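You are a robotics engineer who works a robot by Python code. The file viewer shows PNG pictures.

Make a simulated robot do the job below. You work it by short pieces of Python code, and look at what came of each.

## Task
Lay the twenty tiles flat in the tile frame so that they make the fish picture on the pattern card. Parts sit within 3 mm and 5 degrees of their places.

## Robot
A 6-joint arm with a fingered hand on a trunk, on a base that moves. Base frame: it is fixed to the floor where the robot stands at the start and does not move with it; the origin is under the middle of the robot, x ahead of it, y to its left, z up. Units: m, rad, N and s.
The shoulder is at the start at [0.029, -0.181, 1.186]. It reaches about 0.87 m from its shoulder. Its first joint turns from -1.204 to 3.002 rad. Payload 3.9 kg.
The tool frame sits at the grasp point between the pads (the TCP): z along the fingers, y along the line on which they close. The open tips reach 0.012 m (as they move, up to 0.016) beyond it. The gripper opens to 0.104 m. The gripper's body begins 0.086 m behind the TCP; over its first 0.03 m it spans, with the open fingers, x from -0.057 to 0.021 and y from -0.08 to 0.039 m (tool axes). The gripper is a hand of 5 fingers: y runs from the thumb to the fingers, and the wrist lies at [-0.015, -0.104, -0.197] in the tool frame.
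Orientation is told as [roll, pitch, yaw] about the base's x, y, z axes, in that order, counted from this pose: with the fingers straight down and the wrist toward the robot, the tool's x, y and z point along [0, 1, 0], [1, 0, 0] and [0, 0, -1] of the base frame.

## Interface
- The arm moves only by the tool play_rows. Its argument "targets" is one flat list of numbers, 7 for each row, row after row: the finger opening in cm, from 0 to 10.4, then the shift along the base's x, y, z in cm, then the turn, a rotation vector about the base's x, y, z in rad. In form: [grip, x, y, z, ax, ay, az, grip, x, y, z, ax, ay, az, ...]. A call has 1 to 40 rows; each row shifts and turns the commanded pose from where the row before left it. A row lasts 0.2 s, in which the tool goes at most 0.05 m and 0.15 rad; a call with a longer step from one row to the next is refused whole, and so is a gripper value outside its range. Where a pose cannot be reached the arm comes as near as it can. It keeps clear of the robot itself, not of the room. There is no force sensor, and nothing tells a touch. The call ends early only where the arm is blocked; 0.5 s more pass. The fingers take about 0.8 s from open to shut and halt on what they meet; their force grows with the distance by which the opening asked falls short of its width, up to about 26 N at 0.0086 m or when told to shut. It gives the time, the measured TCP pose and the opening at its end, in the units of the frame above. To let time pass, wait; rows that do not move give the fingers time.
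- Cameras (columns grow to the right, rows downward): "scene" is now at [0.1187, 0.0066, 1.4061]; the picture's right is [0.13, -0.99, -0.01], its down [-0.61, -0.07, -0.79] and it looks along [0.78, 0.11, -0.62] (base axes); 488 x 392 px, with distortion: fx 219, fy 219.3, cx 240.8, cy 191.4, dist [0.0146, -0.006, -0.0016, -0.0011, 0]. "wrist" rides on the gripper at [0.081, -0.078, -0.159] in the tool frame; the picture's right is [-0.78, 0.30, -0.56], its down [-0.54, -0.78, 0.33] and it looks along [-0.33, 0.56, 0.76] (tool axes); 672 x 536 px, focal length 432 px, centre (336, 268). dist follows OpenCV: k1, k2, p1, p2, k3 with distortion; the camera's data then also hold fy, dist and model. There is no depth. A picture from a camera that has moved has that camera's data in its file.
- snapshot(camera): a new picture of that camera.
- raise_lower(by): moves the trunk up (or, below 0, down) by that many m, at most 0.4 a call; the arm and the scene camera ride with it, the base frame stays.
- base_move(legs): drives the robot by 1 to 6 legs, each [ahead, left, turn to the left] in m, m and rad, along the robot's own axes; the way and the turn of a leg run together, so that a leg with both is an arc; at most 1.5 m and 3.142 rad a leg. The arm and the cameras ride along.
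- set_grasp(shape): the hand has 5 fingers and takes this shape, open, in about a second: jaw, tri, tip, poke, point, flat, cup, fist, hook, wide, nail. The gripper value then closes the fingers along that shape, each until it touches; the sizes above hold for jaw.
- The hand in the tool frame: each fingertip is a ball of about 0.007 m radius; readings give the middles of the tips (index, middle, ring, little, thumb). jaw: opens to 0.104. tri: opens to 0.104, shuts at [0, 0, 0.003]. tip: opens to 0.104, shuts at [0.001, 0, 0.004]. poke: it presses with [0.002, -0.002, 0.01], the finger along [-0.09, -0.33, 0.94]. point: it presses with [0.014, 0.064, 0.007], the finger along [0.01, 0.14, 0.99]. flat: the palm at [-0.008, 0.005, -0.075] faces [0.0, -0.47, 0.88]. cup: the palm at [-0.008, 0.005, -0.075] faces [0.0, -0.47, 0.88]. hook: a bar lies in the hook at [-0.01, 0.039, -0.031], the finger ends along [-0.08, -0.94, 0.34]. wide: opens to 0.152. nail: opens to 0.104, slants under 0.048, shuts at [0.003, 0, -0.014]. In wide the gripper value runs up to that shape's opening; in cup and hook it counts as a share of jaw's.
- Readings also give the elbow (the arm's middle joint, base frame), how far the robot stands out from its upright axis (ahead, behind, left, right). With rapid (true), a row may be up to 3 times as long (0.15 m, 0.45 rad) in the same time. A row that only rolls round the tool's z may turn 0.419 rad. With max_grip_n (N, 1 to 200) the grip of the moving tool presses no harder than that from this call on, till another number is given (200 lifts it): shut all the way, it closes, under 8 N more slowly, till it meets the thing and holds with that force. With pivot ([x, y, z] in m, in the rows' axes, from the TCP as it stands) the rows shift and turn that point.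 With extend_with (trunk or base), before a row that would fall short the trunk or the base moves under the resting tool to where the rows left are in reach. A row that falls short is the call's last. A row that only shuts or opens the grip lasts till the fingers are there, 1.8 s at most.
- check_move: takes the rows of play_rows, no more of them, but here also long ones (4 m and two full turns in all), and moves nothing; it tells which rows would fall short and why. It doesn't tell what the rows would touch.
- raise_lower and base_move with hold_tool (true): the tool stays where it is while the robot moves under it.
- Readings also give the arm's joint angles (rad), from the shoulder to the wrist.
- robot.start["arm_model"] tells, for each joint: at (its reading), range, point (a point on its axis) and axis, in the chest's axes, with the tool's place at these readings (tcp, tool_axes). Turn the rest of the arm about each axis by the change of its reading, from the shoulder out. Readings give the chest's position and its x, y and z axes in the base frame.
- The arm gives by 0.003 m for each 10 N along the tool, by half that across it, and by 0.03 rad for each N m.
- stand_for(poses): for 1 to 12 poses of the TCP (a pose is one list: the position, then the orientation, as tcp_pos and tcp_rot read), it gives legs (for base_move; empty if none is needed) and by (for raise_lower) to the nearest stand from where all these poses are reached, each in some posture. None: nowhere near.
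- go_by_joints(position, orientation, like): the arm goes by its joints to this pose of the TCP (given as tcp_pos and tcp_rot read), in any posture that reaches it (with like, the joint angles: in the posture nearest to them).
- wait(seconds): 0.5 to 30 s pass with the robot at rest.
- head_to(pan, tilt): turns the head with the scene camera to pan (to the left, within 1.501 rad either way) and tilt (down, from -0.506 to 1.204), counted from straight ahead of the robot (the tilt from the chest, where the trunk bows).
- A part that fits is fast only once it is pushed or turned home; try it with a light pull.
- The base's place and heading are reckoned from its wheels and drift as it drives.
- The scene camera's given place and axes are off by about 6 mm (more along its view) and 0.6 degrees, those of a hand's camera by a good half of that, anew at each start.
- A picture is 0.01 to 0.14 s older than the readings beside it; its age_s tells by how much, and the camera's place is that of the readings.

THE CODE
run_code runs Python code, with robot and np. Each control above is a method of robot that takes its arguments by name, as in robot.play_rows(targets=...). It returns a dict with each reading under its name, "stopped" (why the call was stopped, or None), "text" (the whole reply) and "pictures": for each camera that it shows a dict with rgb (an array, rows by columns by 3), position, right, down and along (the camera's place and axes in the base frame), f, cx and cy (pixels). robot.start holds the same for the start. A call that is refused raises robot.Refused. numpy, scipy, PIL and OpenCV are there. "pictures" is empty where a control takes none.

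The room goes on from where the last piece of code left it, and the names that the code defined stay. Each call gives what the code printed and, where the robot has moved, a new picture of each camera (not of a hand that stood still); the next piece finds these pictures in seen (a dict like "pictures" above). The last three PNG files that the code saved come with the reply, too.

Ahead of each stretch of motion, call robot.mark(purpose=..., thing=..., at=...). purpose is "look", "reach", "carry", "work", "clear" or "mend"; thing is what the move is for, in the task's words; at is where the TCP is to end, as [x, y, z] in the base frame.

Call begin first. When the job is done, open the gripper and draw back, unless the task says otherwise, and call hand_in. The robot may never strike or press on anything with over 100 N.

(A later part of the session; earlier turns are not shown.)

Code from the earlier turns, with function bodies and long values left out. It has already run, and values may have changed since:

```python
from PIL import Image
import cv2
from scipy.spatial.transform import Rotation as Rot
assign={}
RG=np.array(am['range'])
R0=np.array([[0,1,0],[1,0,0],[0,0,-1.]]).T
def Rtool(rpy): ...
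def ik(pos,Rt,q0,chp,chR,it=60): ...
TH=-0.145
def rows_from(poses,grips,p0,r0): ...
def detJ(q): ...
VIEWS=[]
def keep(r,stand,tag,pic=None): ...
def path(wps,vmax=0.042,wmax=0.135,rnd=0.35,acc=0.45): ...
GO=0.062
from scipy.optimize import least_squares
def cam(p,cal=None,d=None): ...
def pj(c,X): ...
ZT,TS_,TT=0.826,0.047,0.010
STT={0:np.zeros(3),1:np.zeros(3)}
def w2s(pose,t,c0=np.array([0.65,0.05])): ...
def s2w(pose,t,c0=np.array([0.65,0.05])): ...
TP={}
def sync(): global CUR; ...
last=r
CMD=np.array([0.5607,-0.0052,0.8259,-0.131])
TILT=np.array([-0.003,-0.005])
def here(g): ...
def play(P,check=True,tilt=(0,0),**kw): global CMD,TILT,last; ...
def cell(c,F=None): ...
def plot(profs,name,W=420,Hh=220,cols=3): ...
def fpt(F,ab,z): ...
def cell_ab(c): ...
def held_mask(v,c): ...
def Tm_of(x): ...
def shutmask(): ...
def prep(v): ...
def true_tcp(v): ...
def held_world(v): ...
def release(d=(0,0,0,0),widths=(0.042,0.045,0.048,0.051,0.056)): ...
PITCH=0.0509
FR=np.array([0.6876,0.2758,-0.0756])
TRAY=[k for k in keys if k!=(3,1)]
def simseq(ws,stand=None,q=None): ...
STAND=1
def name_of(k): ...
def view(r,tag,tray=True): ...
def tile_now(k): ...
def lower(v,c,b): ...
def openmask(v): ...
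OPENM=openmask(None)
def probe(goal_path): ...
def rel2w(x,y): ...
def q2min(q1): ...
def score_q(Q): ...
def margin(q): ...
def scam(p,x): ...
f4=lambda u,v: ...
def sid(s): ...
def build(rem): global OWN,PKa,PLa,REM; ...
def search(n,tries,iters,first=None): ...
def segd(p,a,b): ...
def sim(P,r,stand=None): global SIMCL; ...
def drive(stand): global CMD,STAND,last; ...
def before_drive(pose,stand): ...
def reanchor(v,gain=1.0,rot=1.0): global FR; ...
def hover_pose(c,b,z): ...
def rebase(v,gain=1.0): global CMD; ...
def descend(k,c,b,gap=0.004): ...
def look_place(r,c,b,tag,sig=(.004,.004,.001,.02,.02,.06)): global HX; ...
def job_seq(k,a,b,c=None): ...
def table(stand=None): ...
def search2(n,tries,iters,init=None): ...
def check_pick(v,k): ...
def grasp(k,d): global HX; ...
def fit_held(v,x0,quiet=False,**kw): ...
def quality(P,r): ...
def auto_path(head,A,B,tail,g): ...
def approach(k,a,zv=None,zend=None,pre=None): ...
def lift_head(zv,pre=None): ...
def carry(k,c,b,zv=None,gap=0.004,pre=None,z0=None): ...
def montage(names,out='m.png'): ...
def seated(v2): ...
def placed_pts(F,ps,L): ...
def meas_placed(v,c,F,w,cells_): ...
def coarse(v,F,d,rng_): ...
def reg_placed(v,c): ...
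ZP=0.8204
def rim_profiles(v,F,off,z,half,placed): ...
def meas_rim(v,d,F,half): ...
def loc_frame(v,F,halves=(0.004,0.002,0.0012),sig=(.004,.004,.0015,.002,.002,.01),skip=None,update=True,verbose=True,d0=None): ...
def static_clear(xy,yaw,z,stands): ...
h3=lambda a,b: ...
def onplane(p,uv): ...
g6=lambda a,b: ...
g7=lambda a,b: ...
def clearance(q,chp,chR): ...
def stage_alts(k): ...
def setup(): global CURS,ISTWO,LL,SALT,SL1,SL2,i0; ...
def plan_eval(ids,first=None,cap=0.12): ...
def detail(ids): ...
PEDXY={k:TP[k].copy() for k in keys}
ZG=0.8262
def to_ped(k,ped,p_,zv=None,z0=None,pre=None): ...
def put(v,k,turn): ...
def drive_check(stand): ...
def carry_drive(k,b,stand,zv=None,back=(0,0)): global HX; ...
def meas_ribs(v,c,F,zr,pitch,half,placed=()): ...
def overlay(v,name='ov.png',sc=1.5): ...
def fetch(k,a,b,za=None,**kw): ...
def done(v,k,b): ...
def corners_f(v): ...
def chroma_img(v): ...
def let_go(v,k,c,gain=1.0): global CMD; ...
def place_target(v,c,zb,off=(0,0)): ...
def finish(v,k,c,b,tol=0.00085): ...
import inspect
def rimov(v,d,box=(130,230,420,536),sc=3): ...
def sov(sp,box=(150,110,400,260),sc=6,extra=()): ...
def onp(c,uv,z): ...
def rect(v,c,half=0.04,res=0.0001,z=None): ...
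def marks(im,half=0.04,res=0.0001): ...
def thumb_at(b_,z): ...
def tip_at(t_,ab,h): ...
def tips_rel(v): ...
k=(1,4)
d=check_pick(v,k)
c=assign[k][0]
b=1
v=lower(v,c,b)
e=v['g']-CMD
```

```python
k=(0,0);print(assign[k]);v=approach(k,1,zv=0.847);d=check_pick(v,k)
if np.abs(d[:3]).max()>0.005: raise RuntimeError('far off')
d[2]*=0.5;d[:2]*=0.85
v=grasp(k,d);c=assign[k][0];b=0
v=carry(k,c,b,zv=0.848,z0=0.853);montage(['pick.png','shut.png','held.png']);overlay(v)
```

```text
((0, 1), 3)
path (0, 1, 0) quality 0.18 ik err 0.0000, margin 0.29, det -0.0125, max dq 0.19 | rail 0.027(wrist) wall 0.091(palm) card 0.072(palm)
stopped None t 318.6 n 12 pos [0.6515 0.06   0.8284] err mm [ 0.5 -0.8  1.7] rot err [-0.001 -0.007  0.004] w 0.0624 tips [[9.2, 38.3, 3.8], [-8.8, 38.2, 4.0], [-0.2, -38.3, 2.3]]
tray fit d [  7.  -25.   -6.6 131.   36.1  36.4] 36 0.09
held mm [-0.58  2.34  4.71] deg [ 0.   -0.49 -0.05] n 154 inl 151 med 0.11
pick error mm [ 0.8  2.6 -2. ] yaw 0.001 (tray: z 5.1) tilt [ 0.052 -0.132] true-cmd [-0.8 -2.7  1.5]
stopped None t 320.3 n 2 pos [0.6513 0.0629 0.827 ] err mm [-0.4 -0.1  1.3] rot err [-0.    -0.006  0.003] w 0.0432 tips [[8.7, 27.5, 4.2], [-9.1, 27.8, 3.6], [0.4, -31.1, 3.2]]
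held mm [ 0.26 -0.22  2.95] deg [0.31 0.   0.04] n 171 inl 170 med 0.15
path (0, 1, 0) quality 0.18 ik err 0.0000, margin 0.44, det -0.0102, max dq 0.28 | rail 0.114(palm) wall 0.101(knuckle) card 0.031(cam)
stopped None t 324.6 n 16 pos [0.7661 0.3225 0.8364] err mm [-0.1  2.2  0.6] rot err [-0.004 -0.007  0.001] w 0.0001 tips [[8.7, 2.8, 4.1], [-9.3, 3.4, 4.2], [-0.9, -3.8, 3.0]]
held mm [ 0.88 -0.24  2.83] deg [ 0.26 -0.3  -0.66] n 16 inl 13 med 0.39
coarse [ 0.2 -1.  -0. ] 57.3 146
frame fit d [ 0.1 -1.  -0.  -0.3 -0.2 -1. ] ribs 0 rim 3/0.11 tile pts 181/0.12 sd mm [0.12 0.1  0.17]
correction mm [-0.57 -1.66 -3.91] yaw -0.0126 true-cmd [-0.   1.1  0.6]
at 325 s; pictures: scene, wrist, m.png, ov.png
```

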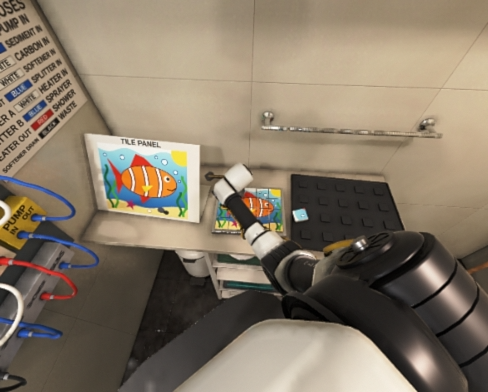

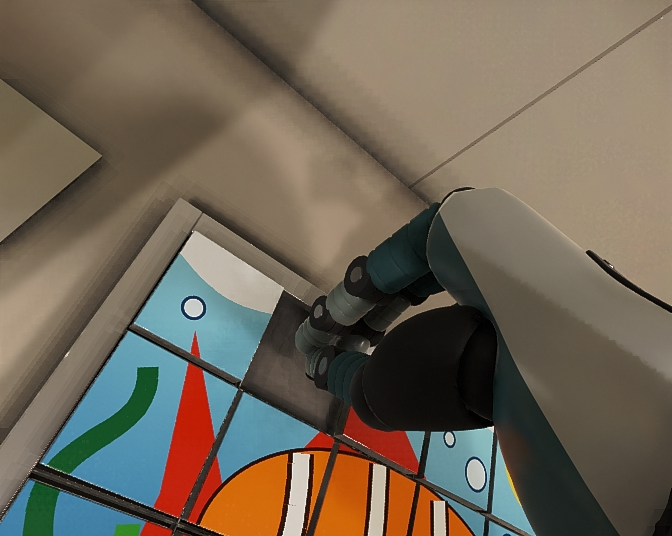

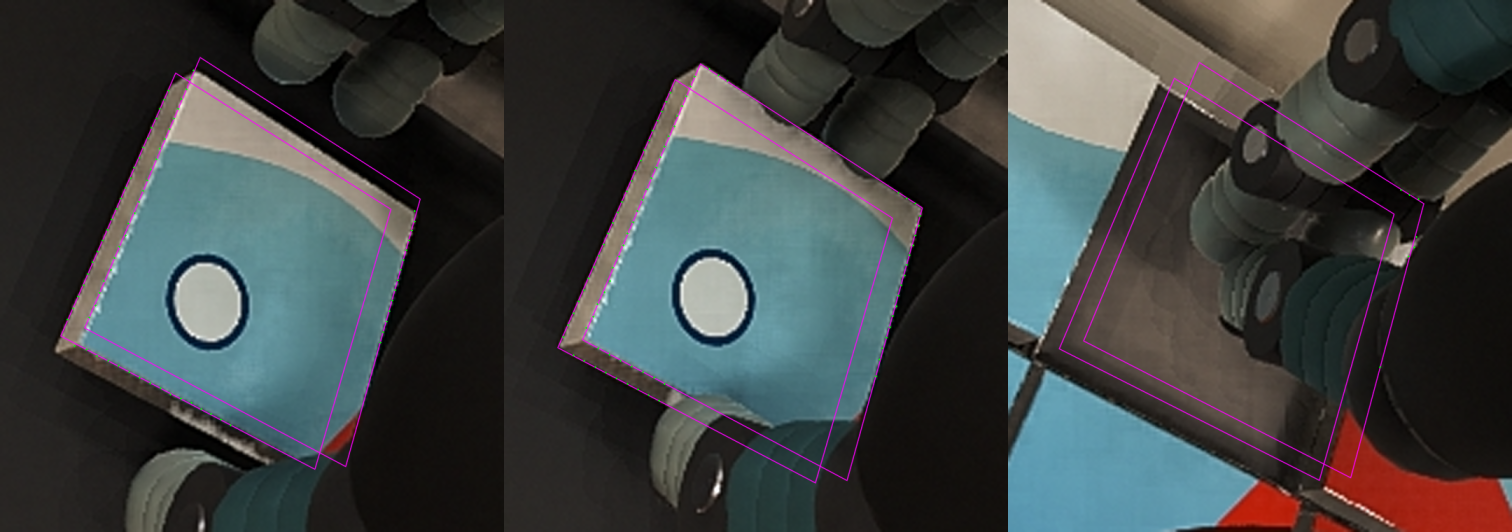

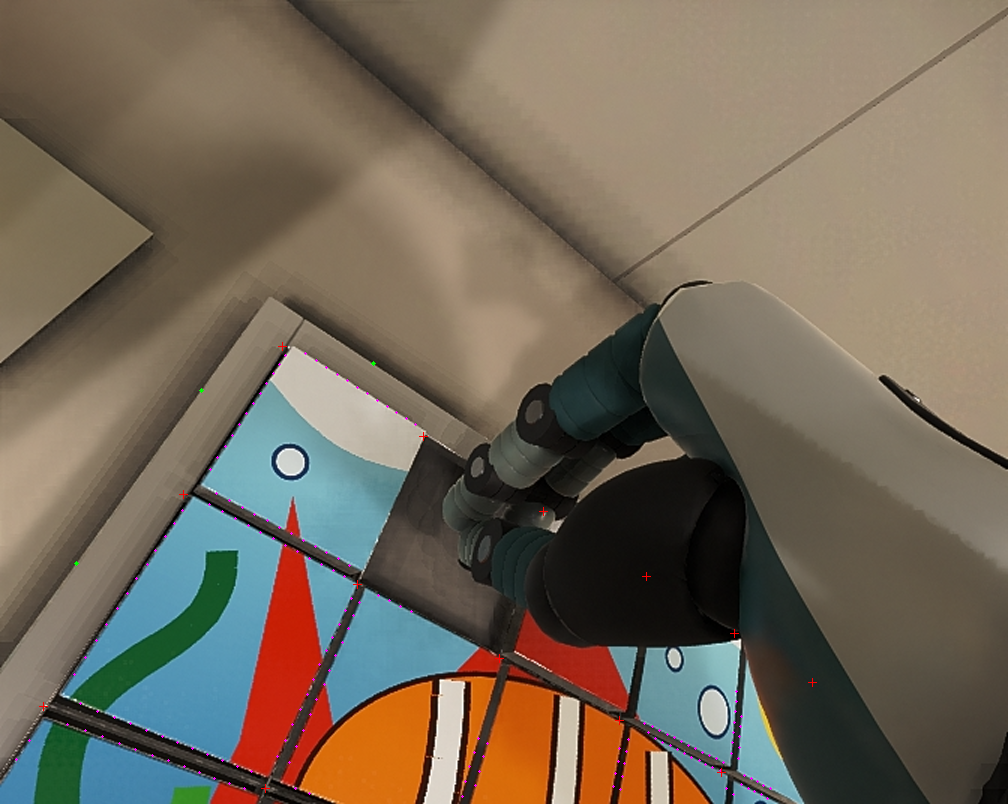

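```python
sp=seen['scene'];ims=[sp['rgb'].astype(float)]
for _ in range(3): ims.append(robot.snapshot(camera='scene')['pictures']['scene']['rgb'].astype(float))
im=np.mean(ims,0).astype(np.uint8);sp=dict(sp);sp['rgb']=im
box=(275,185,345,250);sc=14
out=cv2.resize(im[box[1]:box[3],box[0]:box[2]],None,fx=sc,fy=sc,interpolation=cv2.INTER_CUBIC)
out=(255*(out/255.)**0.6).astype(np.uint8);Image.fromarray(out).save('ov.png')
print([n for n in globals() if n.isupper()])
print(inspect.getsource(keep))
```

```text
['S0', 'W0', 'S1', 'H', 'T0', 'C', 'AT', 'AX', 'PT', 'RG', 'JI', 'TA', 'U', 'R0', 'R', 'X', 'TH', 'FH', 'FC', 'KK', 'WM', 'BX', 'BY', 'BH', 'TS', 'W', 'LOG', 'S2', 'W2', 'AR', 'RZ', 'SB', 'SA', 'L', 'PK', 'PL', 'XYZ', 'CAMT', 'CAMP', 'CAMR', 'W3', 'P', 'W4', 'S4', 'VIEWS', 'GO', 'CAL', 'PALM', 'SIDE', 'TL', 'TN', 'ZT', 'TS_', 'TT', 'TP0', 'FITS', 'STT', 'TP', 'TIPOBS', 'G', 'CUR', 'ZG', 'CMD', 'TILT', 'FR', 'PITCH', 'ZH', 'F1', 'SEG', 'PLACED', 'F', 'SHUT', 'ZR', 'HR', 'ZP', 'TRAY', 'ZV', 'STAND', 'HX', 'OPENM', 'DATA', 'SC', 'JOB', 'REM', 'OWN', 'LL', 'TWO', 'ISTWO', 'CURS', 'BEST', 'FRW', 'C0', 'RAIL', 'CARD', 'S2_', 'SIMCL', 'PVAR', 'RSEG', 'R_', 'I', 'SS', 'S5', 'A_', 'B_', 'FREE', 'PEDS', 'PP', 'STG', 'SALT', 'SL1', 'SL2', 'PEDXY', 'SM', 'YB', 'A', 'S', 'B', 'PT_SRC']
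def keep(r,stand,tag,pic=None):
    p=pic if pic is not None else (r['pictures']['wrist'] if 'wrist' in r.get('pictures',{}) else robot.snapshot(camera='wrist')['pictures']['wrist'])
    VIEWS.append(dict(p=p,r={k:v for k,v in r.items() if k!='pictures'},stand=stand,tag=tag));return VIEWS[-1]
at 327 s; pictures: ov.png
```

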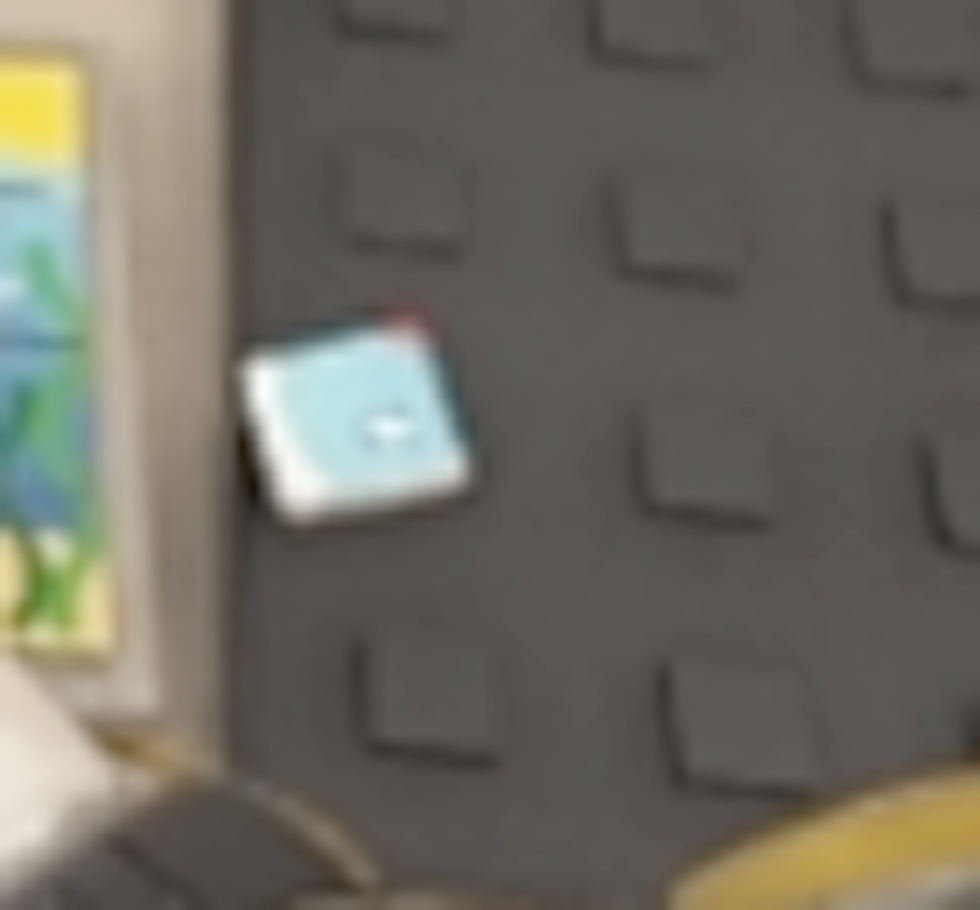

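```python
pp=w2s(PEDXY[(2,0)],STT[STAND]);t_est=np.r_[pp[:2]+[0.001,0.021],-0.13+0.25];print(t_est)
A=CMD.copy();A[2]=0.85;B=np.r_[t_est[:2],0.856,t_est[2]+np.pi/2]
P=auto_path([[*CMD,0.0,1],[*A,0.02,0.4]],A,B,[],GO)
robot.mark(purpose='mend',thing=name_of(k)+' (slipped out, lies in the tray)',at=[float(t_est[0]),float(t_est[1]),ZG])
r=play(P);v=view(r,'slip',tray=False);prep(v)
Image.fromarray((255*(cv2.resize(v['p']['rgb'][200:500,130:430],None,fx=3.5,fy=3.5,interpolation=cv2.INTER_CUBIC)/255.)**0.6).astype(np.uint8)).save('ov.png')
```

```text
[0.6521 0.0825 0.12  ]
path (0, 1, 0) quality 0.23 ik err 0.0000, margin 0.45, det -0.0147, max dq 0.21 | rail 0.088(wrist) wall 0.101(knuckle) card 0.034(cam)
stopped None t 331.0 n 16 pos [0.6513 0.0823 0.8559] err mm [-0.8 -0.2 -0.1] rot err [-0.005 -0.005 -0.002] w 0.0621 tips [[8.2, 37.6, 4.1], [-8.9, 37.8, 4.1], [-0.2, -39.3, 3.4]]
at 331 s; pictures: scene, wrist, ov.png
```

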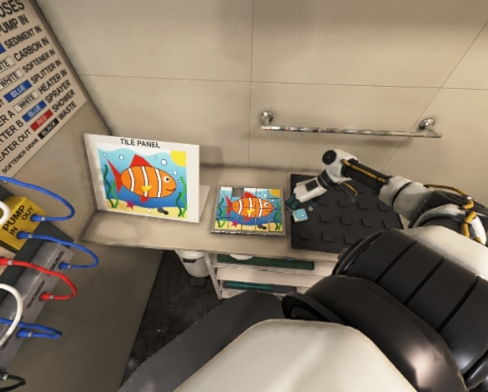

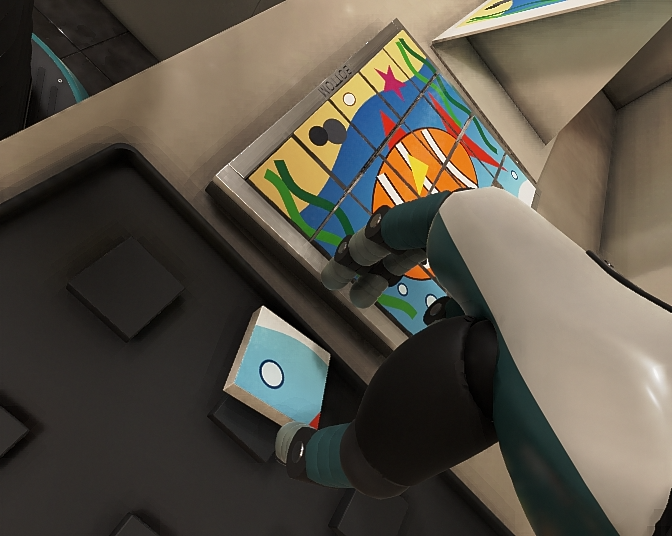

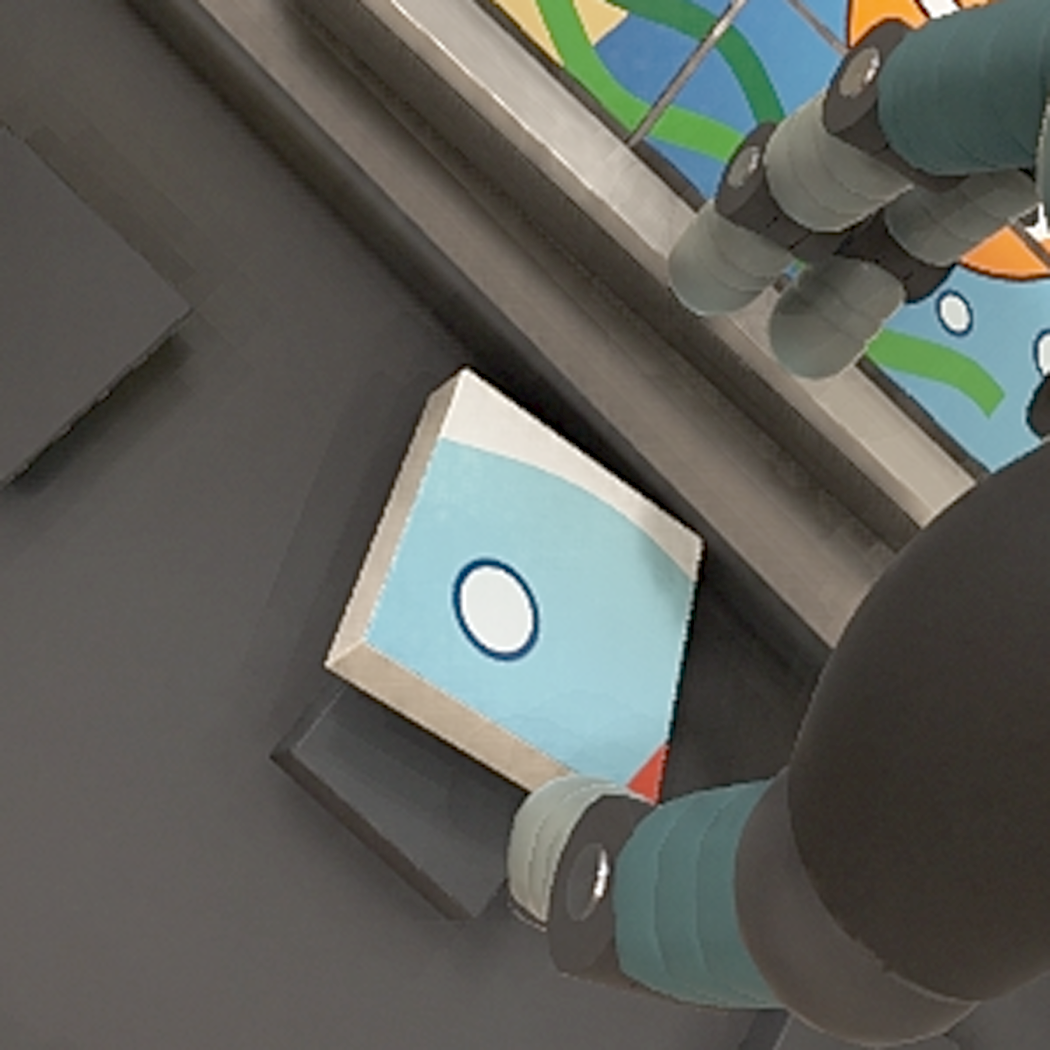

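```python
v['m']=OPENM;loc_frame(v,FR,update=False);p,Rt=true_tcp(v);print(p,CMD)
c_=cam(v['p'],d=v['d']);h=0.024
uv=np.array([[467,368],[703,542],[366,643],[434,392],[327,663]])/3.5-0.5+[130,200]
# tile frame: x far, y left, z up
Lc=np.array([[-h,h,0],[h,h,0],[-h,-h,0],[-h,h,-TT],[-h,-h,-TT]])
def res(x): return (pj(c_,x[:3]+Lc@Rot.from_euler('xyz',x[3:]).as_matrix().T)-uv).ravel()
rr=least_squares(res,[0.652,0.083,0.822,-0.2,0,0.12]);print(rr.x,np.abs(rr.fun).max())
Rw=Rot.from_euler('xyz',rr.x[3:]).as_matrix();Rtile=Rt.T@Rw@R0
```

```text
coarse [-0.2  2.2 -0. ] 41.0 507
frame fit d [-1.4 -0.8  0.7  3.1 -0.8 -1.3] ribs 0 rim 5/0.34 tile pts 500/0.14 sd mm [0.23 0.36 0.42]
[0.6502 0.0819 0.857 ] [0.6521 0.0825 0.856  1.6908]
[ 0.649   0.0806  0.8231 -0.3054  0.0846  0.0608] 0.6238795596610771
at 331 s; pictures: none, as the robot has not moved
```

```python
def x_of(top,Rw,v):
    p,Rt=true_tcp(v);return np.r_[Rt.T@(top-p),Rot.from_matrix(Rt.T@Rw@R0).as_rotvec()]
# choose the tile frame whose rotation in the tool is smallest
cands=[x_of(rr.x[:3],Rw@Rot.from_euler('z',i*np.pi/2).as_matrix(),v) for i in range(4)];x0=min(cands,key=lambda x:np.linalg.norm(x[3:]))
x=fit_held(v,x0,ws=(2,1.5,1.2),sig=(.004,.004,.004,.1,.1,.1),name='held.png');top,Rw2=held_world(v);print(top,Rw2.round(3))
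CW=np.array([top+Rw2@np.array([a*h,b_*h,z]) for a,b_ in ((1,1),(1,-1),(-1,-1),(-1,1)) for z in (0,-TT)]);print(CW.round(4))
# profile across the tray's left rim, from several views
vs=[u for u in VIEWS if u['tag'] in ('slip','down00','shut00','down10','ped20','down30','shut30','down14','over04','high04')];print([(u['tag'],u['stand']) for u in vs])
def strip(u,z,x0=0.58,x1=0.70,y0=0.06,y1=0.17,res=0.0003):
    d=u.get('d',np.zeros(6));d=d if np.abs(d[3:]).max()<0.03 else np.zeros(6)
    c_=cam(u['p'],d=d);Xs,Ys=np.meshgrid(np.arange(x1,x0,-res),np.arange(y1,y0,-res),indexing='ij');Pw=np.c_[Xs.ravel(),Ys.ravel(),np.full(Xs.size,z)]
    uv=pj(c_,Pw).reshape(*Xs.shape,2).astype(np.float32);im=cv2.remap(u['p']['rgb'],uv[...,0],uv[...,1],cv2.INTER_CUBIC)
    im=(255*(im/255.)**0.55).astype(np.uint8)
    for y in np.arange(y0+0.01,y1,0.01): im[::8,int((y1-y)/res)]=(0,255,0)
    cv2.putText(im,u['tag']+' %.2f %.2f'%tuple(c_['position'][:2]),(5,15),0,0.5,(255,0,255),1);return im
sel=[u for u in vs if u['stand']>=3][-10:]
ims=[strip(u,0.815) for u in sel];ims+= [ims[0]*0]*(10-len(ims))
Image.fromarray(np.vstack([np.hstack(ims[:5]),np.hstack(ims[5:])])).save('ov.png');montage(['held.png'])
```

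```text
held mm [ 2.22 -1.76 32.97] deg [17.97  4.5   2.23] n 241 inl 241 med 0.14
[0.6484 0.0801 0.824 ] [[-0.083 -0.996  0.042]
 [ 0.95  -0.066  0.307]
 [-0.302  0.066  0.951]]
[[0.6225 0.1013 0.8183]
 [0.6221 0.0988 0.8103]
 [0.6703 0.1045 0.8152]
 [0.6699 0.1019 0.8071]
 [0.6743 0.059  0.8297]
 [0.6739 0.0564 0.8216]
 [0.6265 0.0558 0.8328]
 [0.6261 0.0532 0.8248]]
[('down14', 2), ('down30', 3), ('shut30', 3), ('high04', 4), ('over04', 4), ('down00', 4), ('shut00', 4), ('ped20', 4), ('down10', 4), ('down14', 4), ('down00', 4), ('shut00', 4), ('slip', 4)]
at 331 s; pictures: ov.png, m.png
```

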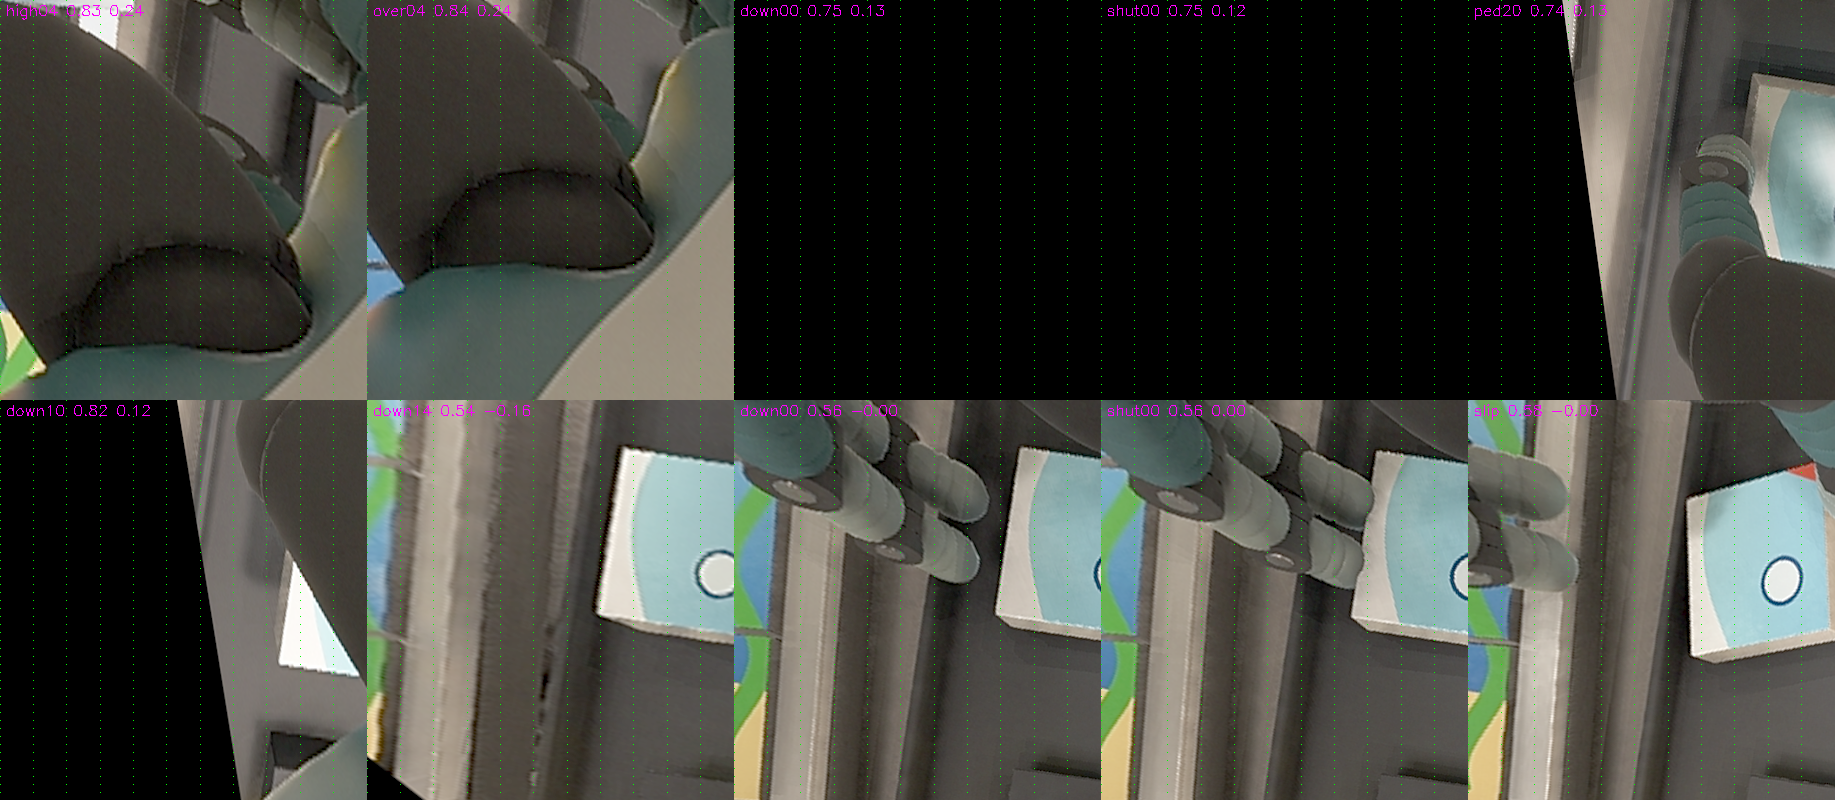

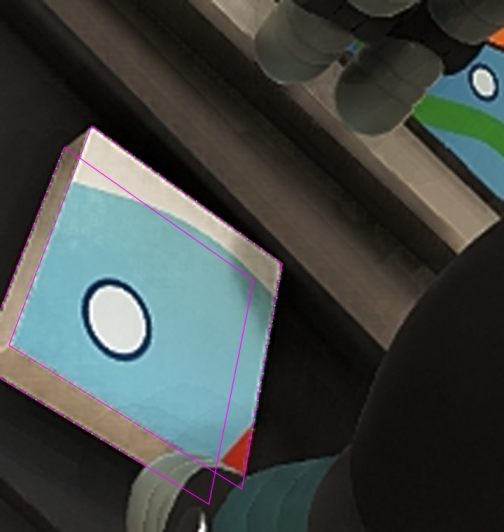

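```python
cc_=cell((0,1));H=np.pi/2;ty=np.arctan2(Rw2[1,0],Rw2[0,0])-H;print('tile yaw',ty)
q0=np.array(last['joint angles']);print(q0,RG)
for a,b_ in ((2,1),(0,-1)):
    print(a,b_,simseq([CMD,[top[0],top[1],0.856,ty+a*H],[top[0],top[1],0.826,ty+a*H],[top[0],top[1],0.85,ty+a*H],[cc_[0],cc_[1],0.85,cc_[2]+b_*H],[cc_[0],cc_[1],0.83,cc_[2]+b_*H]],q=q0))
chp=np.array(last['chest position']);chR=np.array(last['chest axes']).T
for a in (0,2):
    Rg=Rw2@Rot.from_euler('z',(a-1)*H).as_matrix()@R0;q=q0.copy();ok=True
    Ra=Rot.from_matrix(Rtool([0,0,CMD[3]]));dR=(Rot.from_matrix(Rg)*Ra.inv()).as_rotvec();o=[]
    for s in np.linspace(0,1,15)[1:]:
        q,e=ik(CMD[:3]+s*(top+Rw2[:,2]*0.003-CMD[:3]),(Rot.from_rotvec(dR*s)*Ra).as_matrix(),q,chp,chR,it=25);o.append((e,margin(q),detJ(q),min(c__[0] for c__ in clearance(q,chp,chR).values())))
    print(a,Rot.from_matrix(Rg@R0.T).as_euler('xyz').round(3),np.array(o).round(3)[[3,7,10,13]],q.round(2),clearance(q,chp,chR))
```

```text
tile yaw 0.08748297061279642
[-0.223  1.112  0.     1.419  1.822 -1.131 -1.482] [[-1.1519  2.9671]
 [-0.4014  2.5656]
 [ 0.      0.    ]
 [ 0.0349  2.5133]
 [-2.8623  2.8623]
 [-2.0071  2.0071]
 [-3.002   3.002 ]]
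2 1 no
0 -1 no
0 [-0.308  0.066  0.067] [[ 0.     0.615 -0.006  0.146]
 [ 0.     0.548 -0.007  0.17 ]
 [ 0.     0.654 -0.012  0.179]
 [ 0.     0.77  -0.019  0.187]] [-0.36  0.63  0.    1.74 -0.03 -1.09  0.75] {'rail': (np.float64(0.18702611587562917), 'palm'), 'wall': (np.float64(0.19489617129707465), 'knuckle'), 'card': (np.float64(0.2565041201459455), 'cam')}
2 [ 0.308 -0.066 -3.075] [[ 0.     0.294 -0.022  0.043]
 [ 0.     0.012 -0.018  0.025]
 [ 0.011  0.    -0.015  0.032]
 [ 0.008  0.    -0.017  0.052]] [ 0.59  0.44  0.    0.61  0.23 -2.01 -2.9 ] {'rail': (np.float64(0.05238349728206636), 'wrist'), 'wall': (np.float64(0.1038592862209006), 'wrist'), 'card': (np.float64(0.1841577105892384), 'wrist2')}
at 331 s; pictures: none, as the robot has not moved
```

```python
rebase(v,1.0)
Rg=Rw2@Rot.from_euler('z',-H).as_matrix()@R0;eg=Rot.from_matrix(Rg@R0.T).as_euler('xyz');nrm=Rw2[:,2];print(eg)
def play6(Q,check=True,**kw):
    """rows of x,y,z,roll,pitch,yaw,grip"""
    global last,CMD,TILT
    poses=[(q[:3],Rot.from_euler('xyz',q[3:6])) for q in Q];rows=rows_from(poses,Q[:,6],CMD[:3],Rot.from_euler('xyz',[*TILT,CMD[3]]))
    if check:
        t_=robot.check_move(targets=rows)['text']
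        if 'every row is in reach' not in t_: raise RuntimeError(t_)
    r=robot.play_rows(targets=rows,**kw);last=r;r['pictures']['wrist']=sync();CMD=np.r_[Q[-1,:3],Q[-1,5]];TILT=Q[-1,3:5].copy()
    print('stopped',r['stopped'],'t',r['time'],'err',((CUR[0]-CMD[:3])*1000).round(1),(CUR[1].as_euler('xyz')-Q[-1,3:6]).round(3),'w',r['grip_width'],(np.array(r['fingertips'])[[0,1,4]]*1000).round(1).tolist())
    if r['stopped']: raise RuntimeError(r['text'])
    return r
B=top+nrm*0.028;E=top+nrm*0.0035
P=path([here(GO),[*B,eg[2],GO,1],[*E,eg[2],GO,0.25]],wmax=0.125);s=np.clip((CMD[3]-P[:,3])/(CMD[3]-eg[2]),0,1)**1.5
Q=np.c_[P[:,:3],s[:,None]*eg[:2],P[:,3:5]];print(Q.round(3))
q=np.array(last['joint angles']);o=[]
for w in Q:
    q2,e=ik(w[:3],Rtool(w[3:6]),q,chp,chR,it=25);o.append((e,margin(q2),detJ(q2),np.abs(q2-q).max()));q=q2
print(np.array(o).round(3).T)
```

```text
[-0.3079  0.0657  0.0666]
[[ 0.65   0.082  0.857 -0.002  0.     1.633  0.062]
 [ 0.65   0.083  0.856 -0.01   0.002  1.523  0.062]
 [ 0.65   0.083  0.856 -0.023  0.005  1.401  0.062]
 [ 0.65   0.084  0.855 -0.039  0.008  1.279  0.062]
 [ 0.65   0.084  0.855 -0.058  0.012  1.158  0.062]
 [ 0.65   0.085  0.854 -0.078  0.017  1.036  0.062]
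 [ 0.65   0.085  0.854 -0.101  0.022  0.914  0.062]
 [ 0.65   0.086  0.853 -0.126  0.027  0.792  0.062]
 [ 0.65   0.086  0.853 -0.153  0.033  0.67   0.062]
 [ 0.65   0.087  0.853 -0.181  0.039  0.548  0.062]
 [ 0.65   0.087  0.852 -0.211  0.045  0.427  0.062]
 [ 0.65   0.088  0.852 -0.243  0.052  0.305  0.062]
 [ 0.65   0.088  0.851 -0.275  0.059  0.183  0.062]
 [ 0.649  0.088  0.849 -0.304  0.065  0.082  0.062]
 [ 0.649  0.085  0.84  -0.308  0.066  0.067  0.062]
 [ 0.649  0.083  0.832 -0.308  0.066  0.067  0.062]
 [ 0.649  0.081  0.827 -0.308  0.066  0.067  0.062]]
[[ 0.     0.     0.     0.     0.     0.     0.     0.     0.     0.     0.     0.     0.     0.     0.     0.     0.   ]
 [ 0.632  0.661  0.695  0.618  0.511  0.418  0.397  0.416  0.453  0.504  0.567  0.638  0.669  0.693  0.724  0.753  0.768]
 [-0.015 -0.013 -0.009 -0.006 -0.003 -0.002 -0.003 -0.004 -0.005 -0.007 -0.009 -0.012 -0.014 -0.017 -0.018 -0.019 -0.019]
 [ 0.038  0.146  0.175  0.183  0.235  0.45   0.48   0.307  0.184  0.138  0.148  0.149  0.141  0.105  0.031  0.029  0.015]]
at 331 s; pictures: none, as the robot has not moved
```

```python
def evalQ(Q):
    q=np.array(last['joint angles']);o=[]
    for w in Q:
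        q2,e=ik(w[:3],Rtool(w[3:6]),q,chp,chR,it=25);o.append((e,margin(q2),detJ(q2),np.abs(q2-q).max(),min(c__[0] for c__ in clearance(q2,chp,chR).values())));q=q2
    o=np.array(o);return np.array([o[:,0].max(),o[:,1].min(),o[:,2].max(),o[:,3].max(),o[:,4].min()])
res_=[]
for pw in (1,2,4):
  for bx,by in ((0,0),(0,0.03),(0,0.05),(0.03,0.03),(0.03,0)):
    s0=np.clip((CMD[3]-P[:,3])/(CMD[3]-eg[2]),0,1);Q=np.c_[P[:,:3],(s0**pw)[:,None]*eg[:2],P[:,3:5]];bb=np.sin(np.pi*s0)**2;Q[:,0]+=bx*bb;Q[:,1]+=by*bb
    res_.append((pw,bx,by,evalQ(Q).round(3),Q));print(res_[-1][:4])
```

```text
(1, 0, 0, array([ 0.   ,  0.395, -0.002,  0.517,  0.097]))
(1, 0, 0.03, array([ 0.   ,  0.532, -0.004,  0.364,  0.097]))
(1, 0, 0.05, array([ 0.   ,  0.605, -0.006,  0.346,  0.097]))
(1, 0.03, 0.03, array([ 0.   ,  0.637, -0.007,  0.283,  0.097]))
(1, 0.03, 0, array([ 0.   ,  0.594, -0.005,  0.322,  0.097]))
(2, 0, 0, array([ 0.   ,  0.398, -0.002,  0.51 ,  0.095]))
(2, 0, 0.03, array([ 0.   ,  0.541, -0.005,  0.352,  0.095]))
(2, 0, 0.05, array([ 0.   ,  0.619, -0.007,  0.318,  0.095]))
(2, 0.03, 0.03, array([ 0.   ,  0.631, -0.008,  0.278,  0.095]))
(2, 0.03, 0, array([ 0.   ,  0.579, -0.006,  0.341,  0.095]))
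(4, 0, 0, array([ 0.   ,  0.398, -0.002,  0.457,  0.095]))
(4, 0, 0.03, array([ 0.   ,  0.527, -0.005,  0.333,  0.095]))
(4, 0, 0.05, array([ 0.   ,  0.583, -0.007,  0.292,  0.095]))
(4, 0.03, 0.03, array([ 0.   ,  0.608, -0.008,  0.278,  0.095]))
(4, 0.03, 0, array([ 0.   ,  0.549, -0.006,  0.348,  0.095]))
at 331 s; pictures: none, as the robot has not moved
```

```python
Q=[r_ for r_ in res_ if r_[:3]==(2,0.03,0.03)][0][4]
robot.mark(purpose='mend',thing=name_of(k)+' (slipped out, leans on its pedestal)',at=[float(a) for a in top+nrm*0.0018])
r=play6(Q);v=view(r,'lean',tray=False);prep(v);v['m']=OPENM
best=None
for dx in (-0.002,0,0.002):
  for dy in (-0.002,0,0.002):
    x=fit_held(v,[dx,dy,0.0035,0,0,0],ws=(4,2.5,1.5,1.2),sig=(.004,.004,.003,.04,.04,.06),quiet=True)
    if best is None or v['inl']>best[0]: best=(v['inl'],x)
x=fit_held(v,best[1],ws=(1.5,1.2),sig=(.004,.004,.003,.04,.04,.06),name='pick.png');montage(['pick.png'])
```

```text
stopped None t 334.8 err [-1.   1.6 -1.2] [-0.    -0.006  0.008] w 0.0621 [[8.2, 37.6, 4.1], [-8.9, 37.8, 4.1], [-0.2, -39.3, 3.4]]
held mm [-0.67  0.89  4.26] deg [0.79 0.09 0.16] n 204 inl 203 med 0.1
at 335 s; pictures: scene, wrist, m.png
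```

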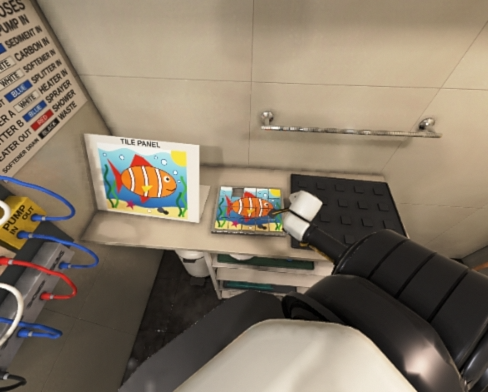

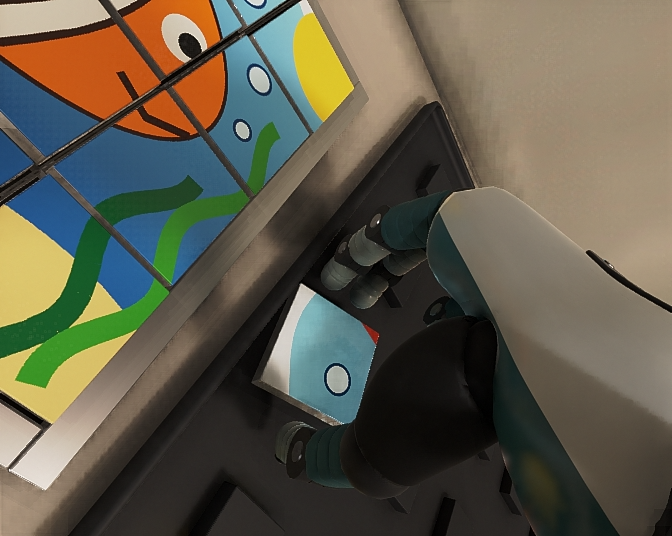

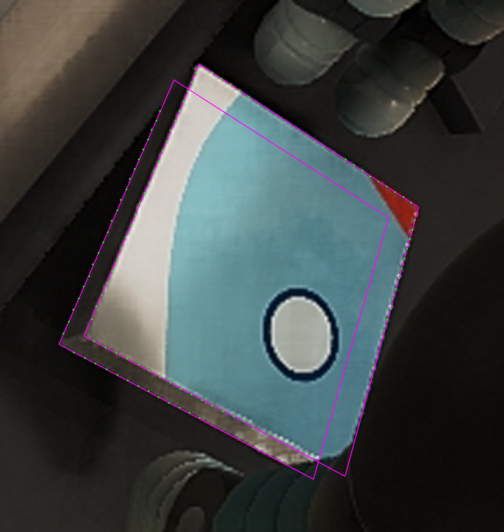

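```python
Rt=Rtool([*TILT,CMD[3]]);g=CMD[:3]+Rt@(x[:3]-[0,0,0.0017])
r=play6(np.array([[*g,*TILT,CMD[3],0.056],[*g,*TILT,CMD[3],0]]),check=False,max_grip_n=8)
v=view(r,'leanshut',tray=False);prep(v)
best=None
for dx in (-0.001,0.0,0.001):
    x=fit_held(v,[dx,0,0.002,0,0,0],ws=(3,2,1.5),sig=(.004,.004,.002,.03,.03,.06),quiet=True)
    if best is None or v['inl']>best[0]: best=(v['inl'],x)
HX=fit_held(v,best[1],ws=(1.5,),sig=(.004,.004,.002,.03,.03,.06),name='shut.png');montage(['shut.png'])
```

```text
stopped None t 336.7 err [-0.4  1.4 -1.1] [-0.002 -0.006  0.007] w 0.0438 [[9.4, 29.0, 4.0], [-8.9, 28.5, 4.0], [-0.3, -29.9, 3.2]]
held mm [ 0.33 -0.09  1.14] deg [0.58 2.3  0.86] n 161 inl 160 med 0.1
at 337 s; pictures: scene, wrist, m.png
```

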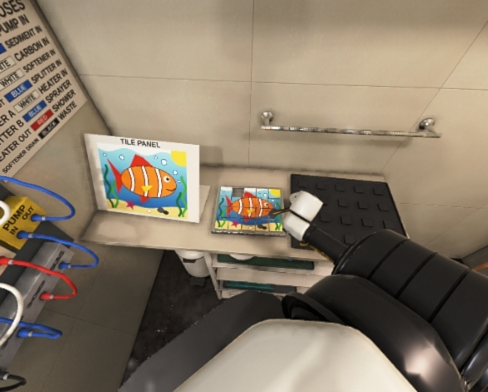

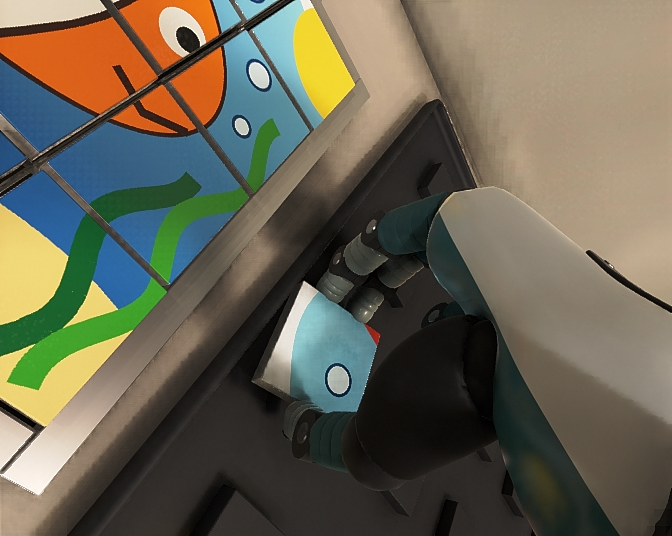

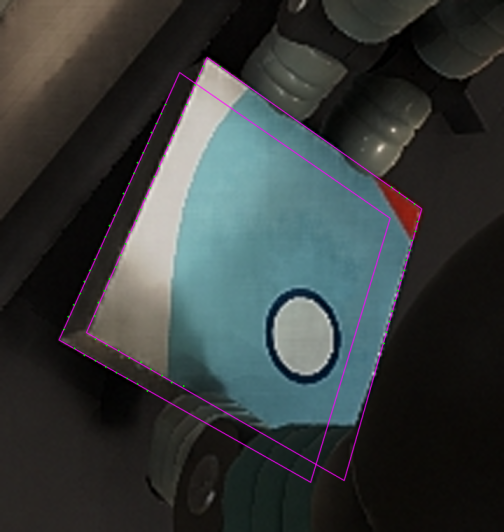

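```python
pp=w2s(PEDXY[(2,0)],STT[STAND]);yf=-0.02;G_=np.r_[pp[:2]+[0,-0.002],ZT+0.003+HX[2]];S=CMD.copy();T_=TILT.copy()
Q=np.array([[*(S[:2]+(G_[:2]-S[:2])*s),z,*(T_*t_),S[3]+(yf-S[3])*(1-t_),0] for s,z,t_ in ((0,S[2]+0.004,0.97),(0.08,S[2]+0.010,0.78),(0.35,S[2]+0.013,0.48),(0.7,S[2]+0.011,0.18),(0.95,G_[2]+0.004,0),(1,G_[2],0))]);print(Q.round(4),evalQ(Q))
robot.mark(purpose='mend',thing=name_of(k)+' (flat onto its pedestal for a second grip)',at=[float(a) for a in G_])
r=play6(Q);v=view(r,'ped20b',tray=False);prep(v);x=fit_held(v,HX,ws=(2,2,1.5),sig=(.004,.004,.002,.04,.04,.06),name='held.png')
loc_frame(v,FR,update=False);top_,R_h=held_world(v);v['dd']=np.r_[pp[:2]-top_[:2],ZT+0.0005-top_[2],0];print(top_,(v['dd']*1000).round(1));montage(['held.png']);overlay(v)
```

```text
[[ 0.6493  0.0799  0.829  -0.2986  0.0637  0.064   0.    ]
 [ 0.6495  0.0782  0.835  -0.2401  0.0512  0.0476  0.    ]
 [ 0.6499  0.0727  0.838  -0.1478  0.0315  0.0216  0.    ]
 [ 0.6506  0.0656  0.836  -0.0554  0.0118 -0.0044  0.    ]
 [ 0.651   0.0605  0.8315 -0.      0.     -0.02    0.    ]
 [ 0.6511  0.0595  0.8275 -0.      0.     -0.02    0.    ]] [ 0.      0.5429 -0.01    0.1528  0.1794]
stopped None t 338.4 err [ 0.7  2.  -0.4] [-0.004 -0.004  0.001] w 0.0438 [[9.4, 29.0, 4.0], [-7.2, 29.2, 3.9], [-0.3, -29.9, 3.2]]
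held mm [ 0.39 -0.06  1.17] deg [0.75 3.16 0.61] n 170 inl 170 med 0.1
coarse [-0.6  0.6 -0. ] 58.4 182
frame fit d [-0.8  0.2  0.1  0.  -0.2  1.1] ribs 0 rim 5/2.21 tile pts 197/0.12 sd mm [0.3  0.14 0.36]
[0.6511 0.0622 0.8261] [-0.  -0.7 -2.2  0. ]
at 338 s; pictures: scene, wrist, m.png, ov.png
```

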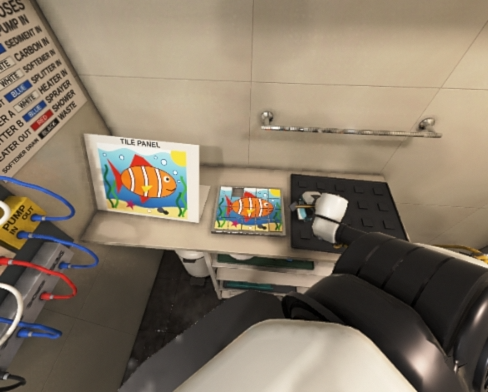

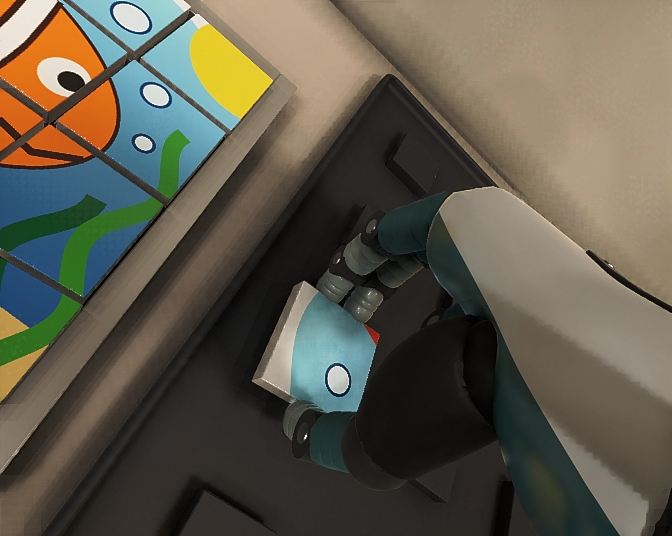

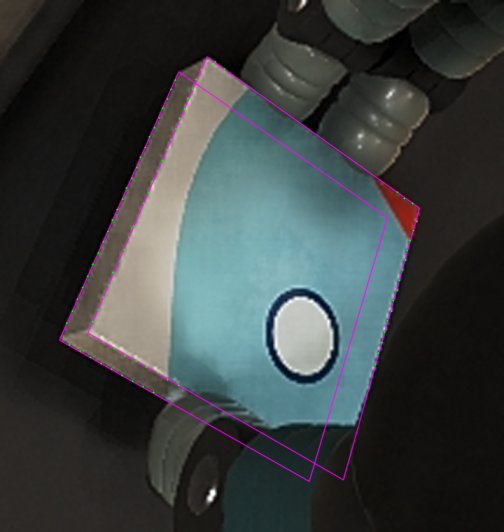

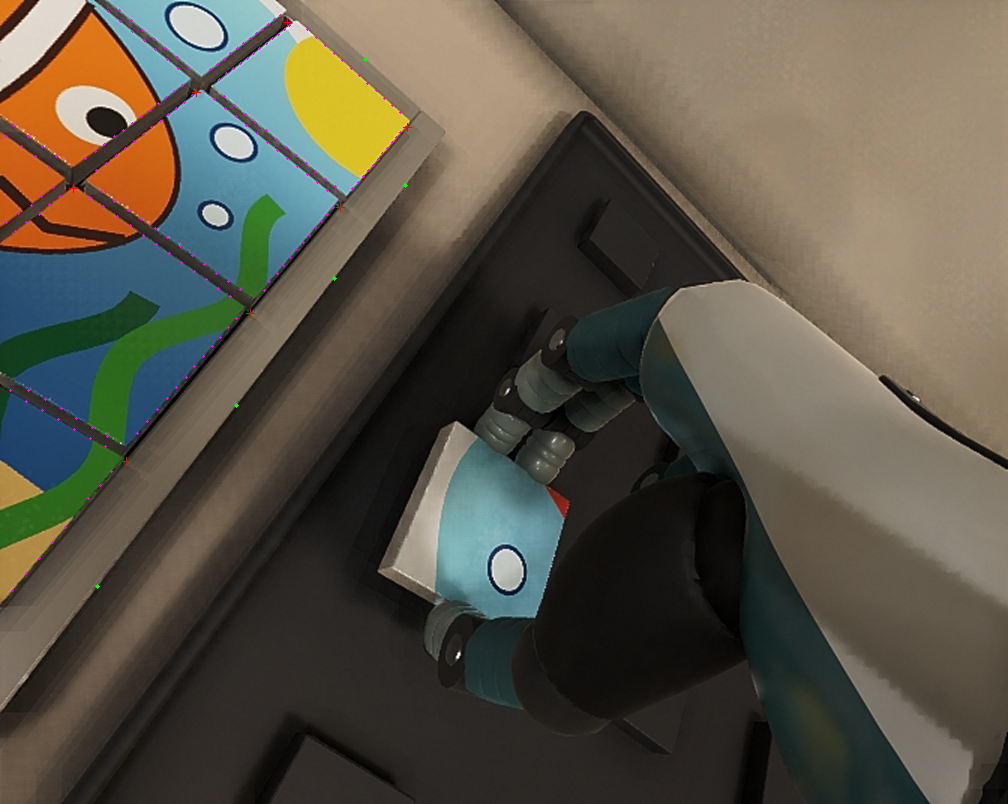

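```python
g=CMD+v['dd']*[1,1,0.75,0]
r=play(np.array([[*g,w] for w in (0,0.042,0.046,0.050,0.056)]),check=False)
v2=view(r,'put00b',tray=False);prep(v2);v2['m']=OPENM;loc_frame(v2,FR,update=False)
x0=HX.copy();x0[3:5]=0;x0[2]+=0.001
fit_held(v2,x0,ws=(3,2,1.5),sig=(.004,.004,.002,.03,.03,.06),name='put.png');top,R_h=held_world(v2)
yaw=(np.arctan2(R_h[1,0],R_h[0,0])-TH+np.pi/4)%(np.pi/2)-np.pi/4+TH;print(top,yaw,np.degrees(R_h[:2,2]))
TP[k]=s2w(np.r_[top[:2],yaw],STT[STAND])
if k not in TRAY: TRAY.append(k)
if np.degrees(np.hypot(*R_h[:2,2]))>2: raise RuntimeError('not flat')
t=tile_now(k);y=t[2]+H;A=CMD.copy();A[2]=0.845
P=auto_path([here(0.056),[*A,0.056,0.4]],A,np.array([t[0],t[1],0.845,y]),[[t[0],t[1],ZG,y,GO,0.3]],GO)
robot.mark(purpose='reach',thing=name_of(k),at=[float(t[0]),float(t[1]),ZG-0.001])
r=play(P);v=view(r,'down00b',tray=False);prep(v);v['m']=OPENM
best=None
for dx in (-0.002,0,0.002):
  for dy in (-0.002,0,0.002):
    x=fit_held(v,[dx,dy,0.003,0,0,0],ws=(3,2,1.5,1.2),sig=(.004,.004,.003,.02,.02,.06),quiet=True)
    if best is None or v['inl']>best[0]: best=(v['inl'],x)
x=fit_held(v,best[1],ws=(1.5,1.2),sig=(.004,.004,.003,.02,.02,.06),name='pick.png');montage(['put.png','pick.png'])
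```

```text
stopped None t 340.3 n 5 pos [0.6514 0.0605 0.8249] err mm [ 0.4  1.7 -1. ] rot err [-0.004 -0.004  0.001] w 0.0555 tips [[8.9, 33.7, 4.1], [-8.3, 34.8, 4.0], [0.1, -36.6, 2.9]]
coarse [-0.2  0.2 -0. ] 58.3 172
frame fit d [-0.5 -0.3  0.6 -0.  -0.1  0.6] ribs 0 rim 5/2.39 tile pts 191/0.10 sd mm [0.31 0.15 0.36]
held mm [ 0.45 -0.05  1.44] deg [0.45 0.06 0.61] n 200 inl 199 med 0.1
[0.651  0.0607 0.824 ] -0.029271545536210447 [0.2346 0.1846]
path (0, 1, 0.04) quality 0.07 ik err 0.0000, margin 0.50, det -0.0059, max dq 0.37 | rail 0.105(wrist) wall 0.158(palm) card 0.316(cam)
stopped None t 343.9 n 16 pos [0.6496 0.0617 0.8257] err mm [-1.4  0.9 -0.5] rot err [-0.003 -0.005  0.007] w 0.061 tips [[8.8, 38.6, 4.1], [-7.5, 38.5, 3.7], [-0.3, -39.2, 2.9]]
held mm [-0.29 -1.64  2.26] deg [ 0.31 -0.11  0.47] n 206 inl 204 med 0.13
at 344 s; pictures: scene, wrist, m.png
```

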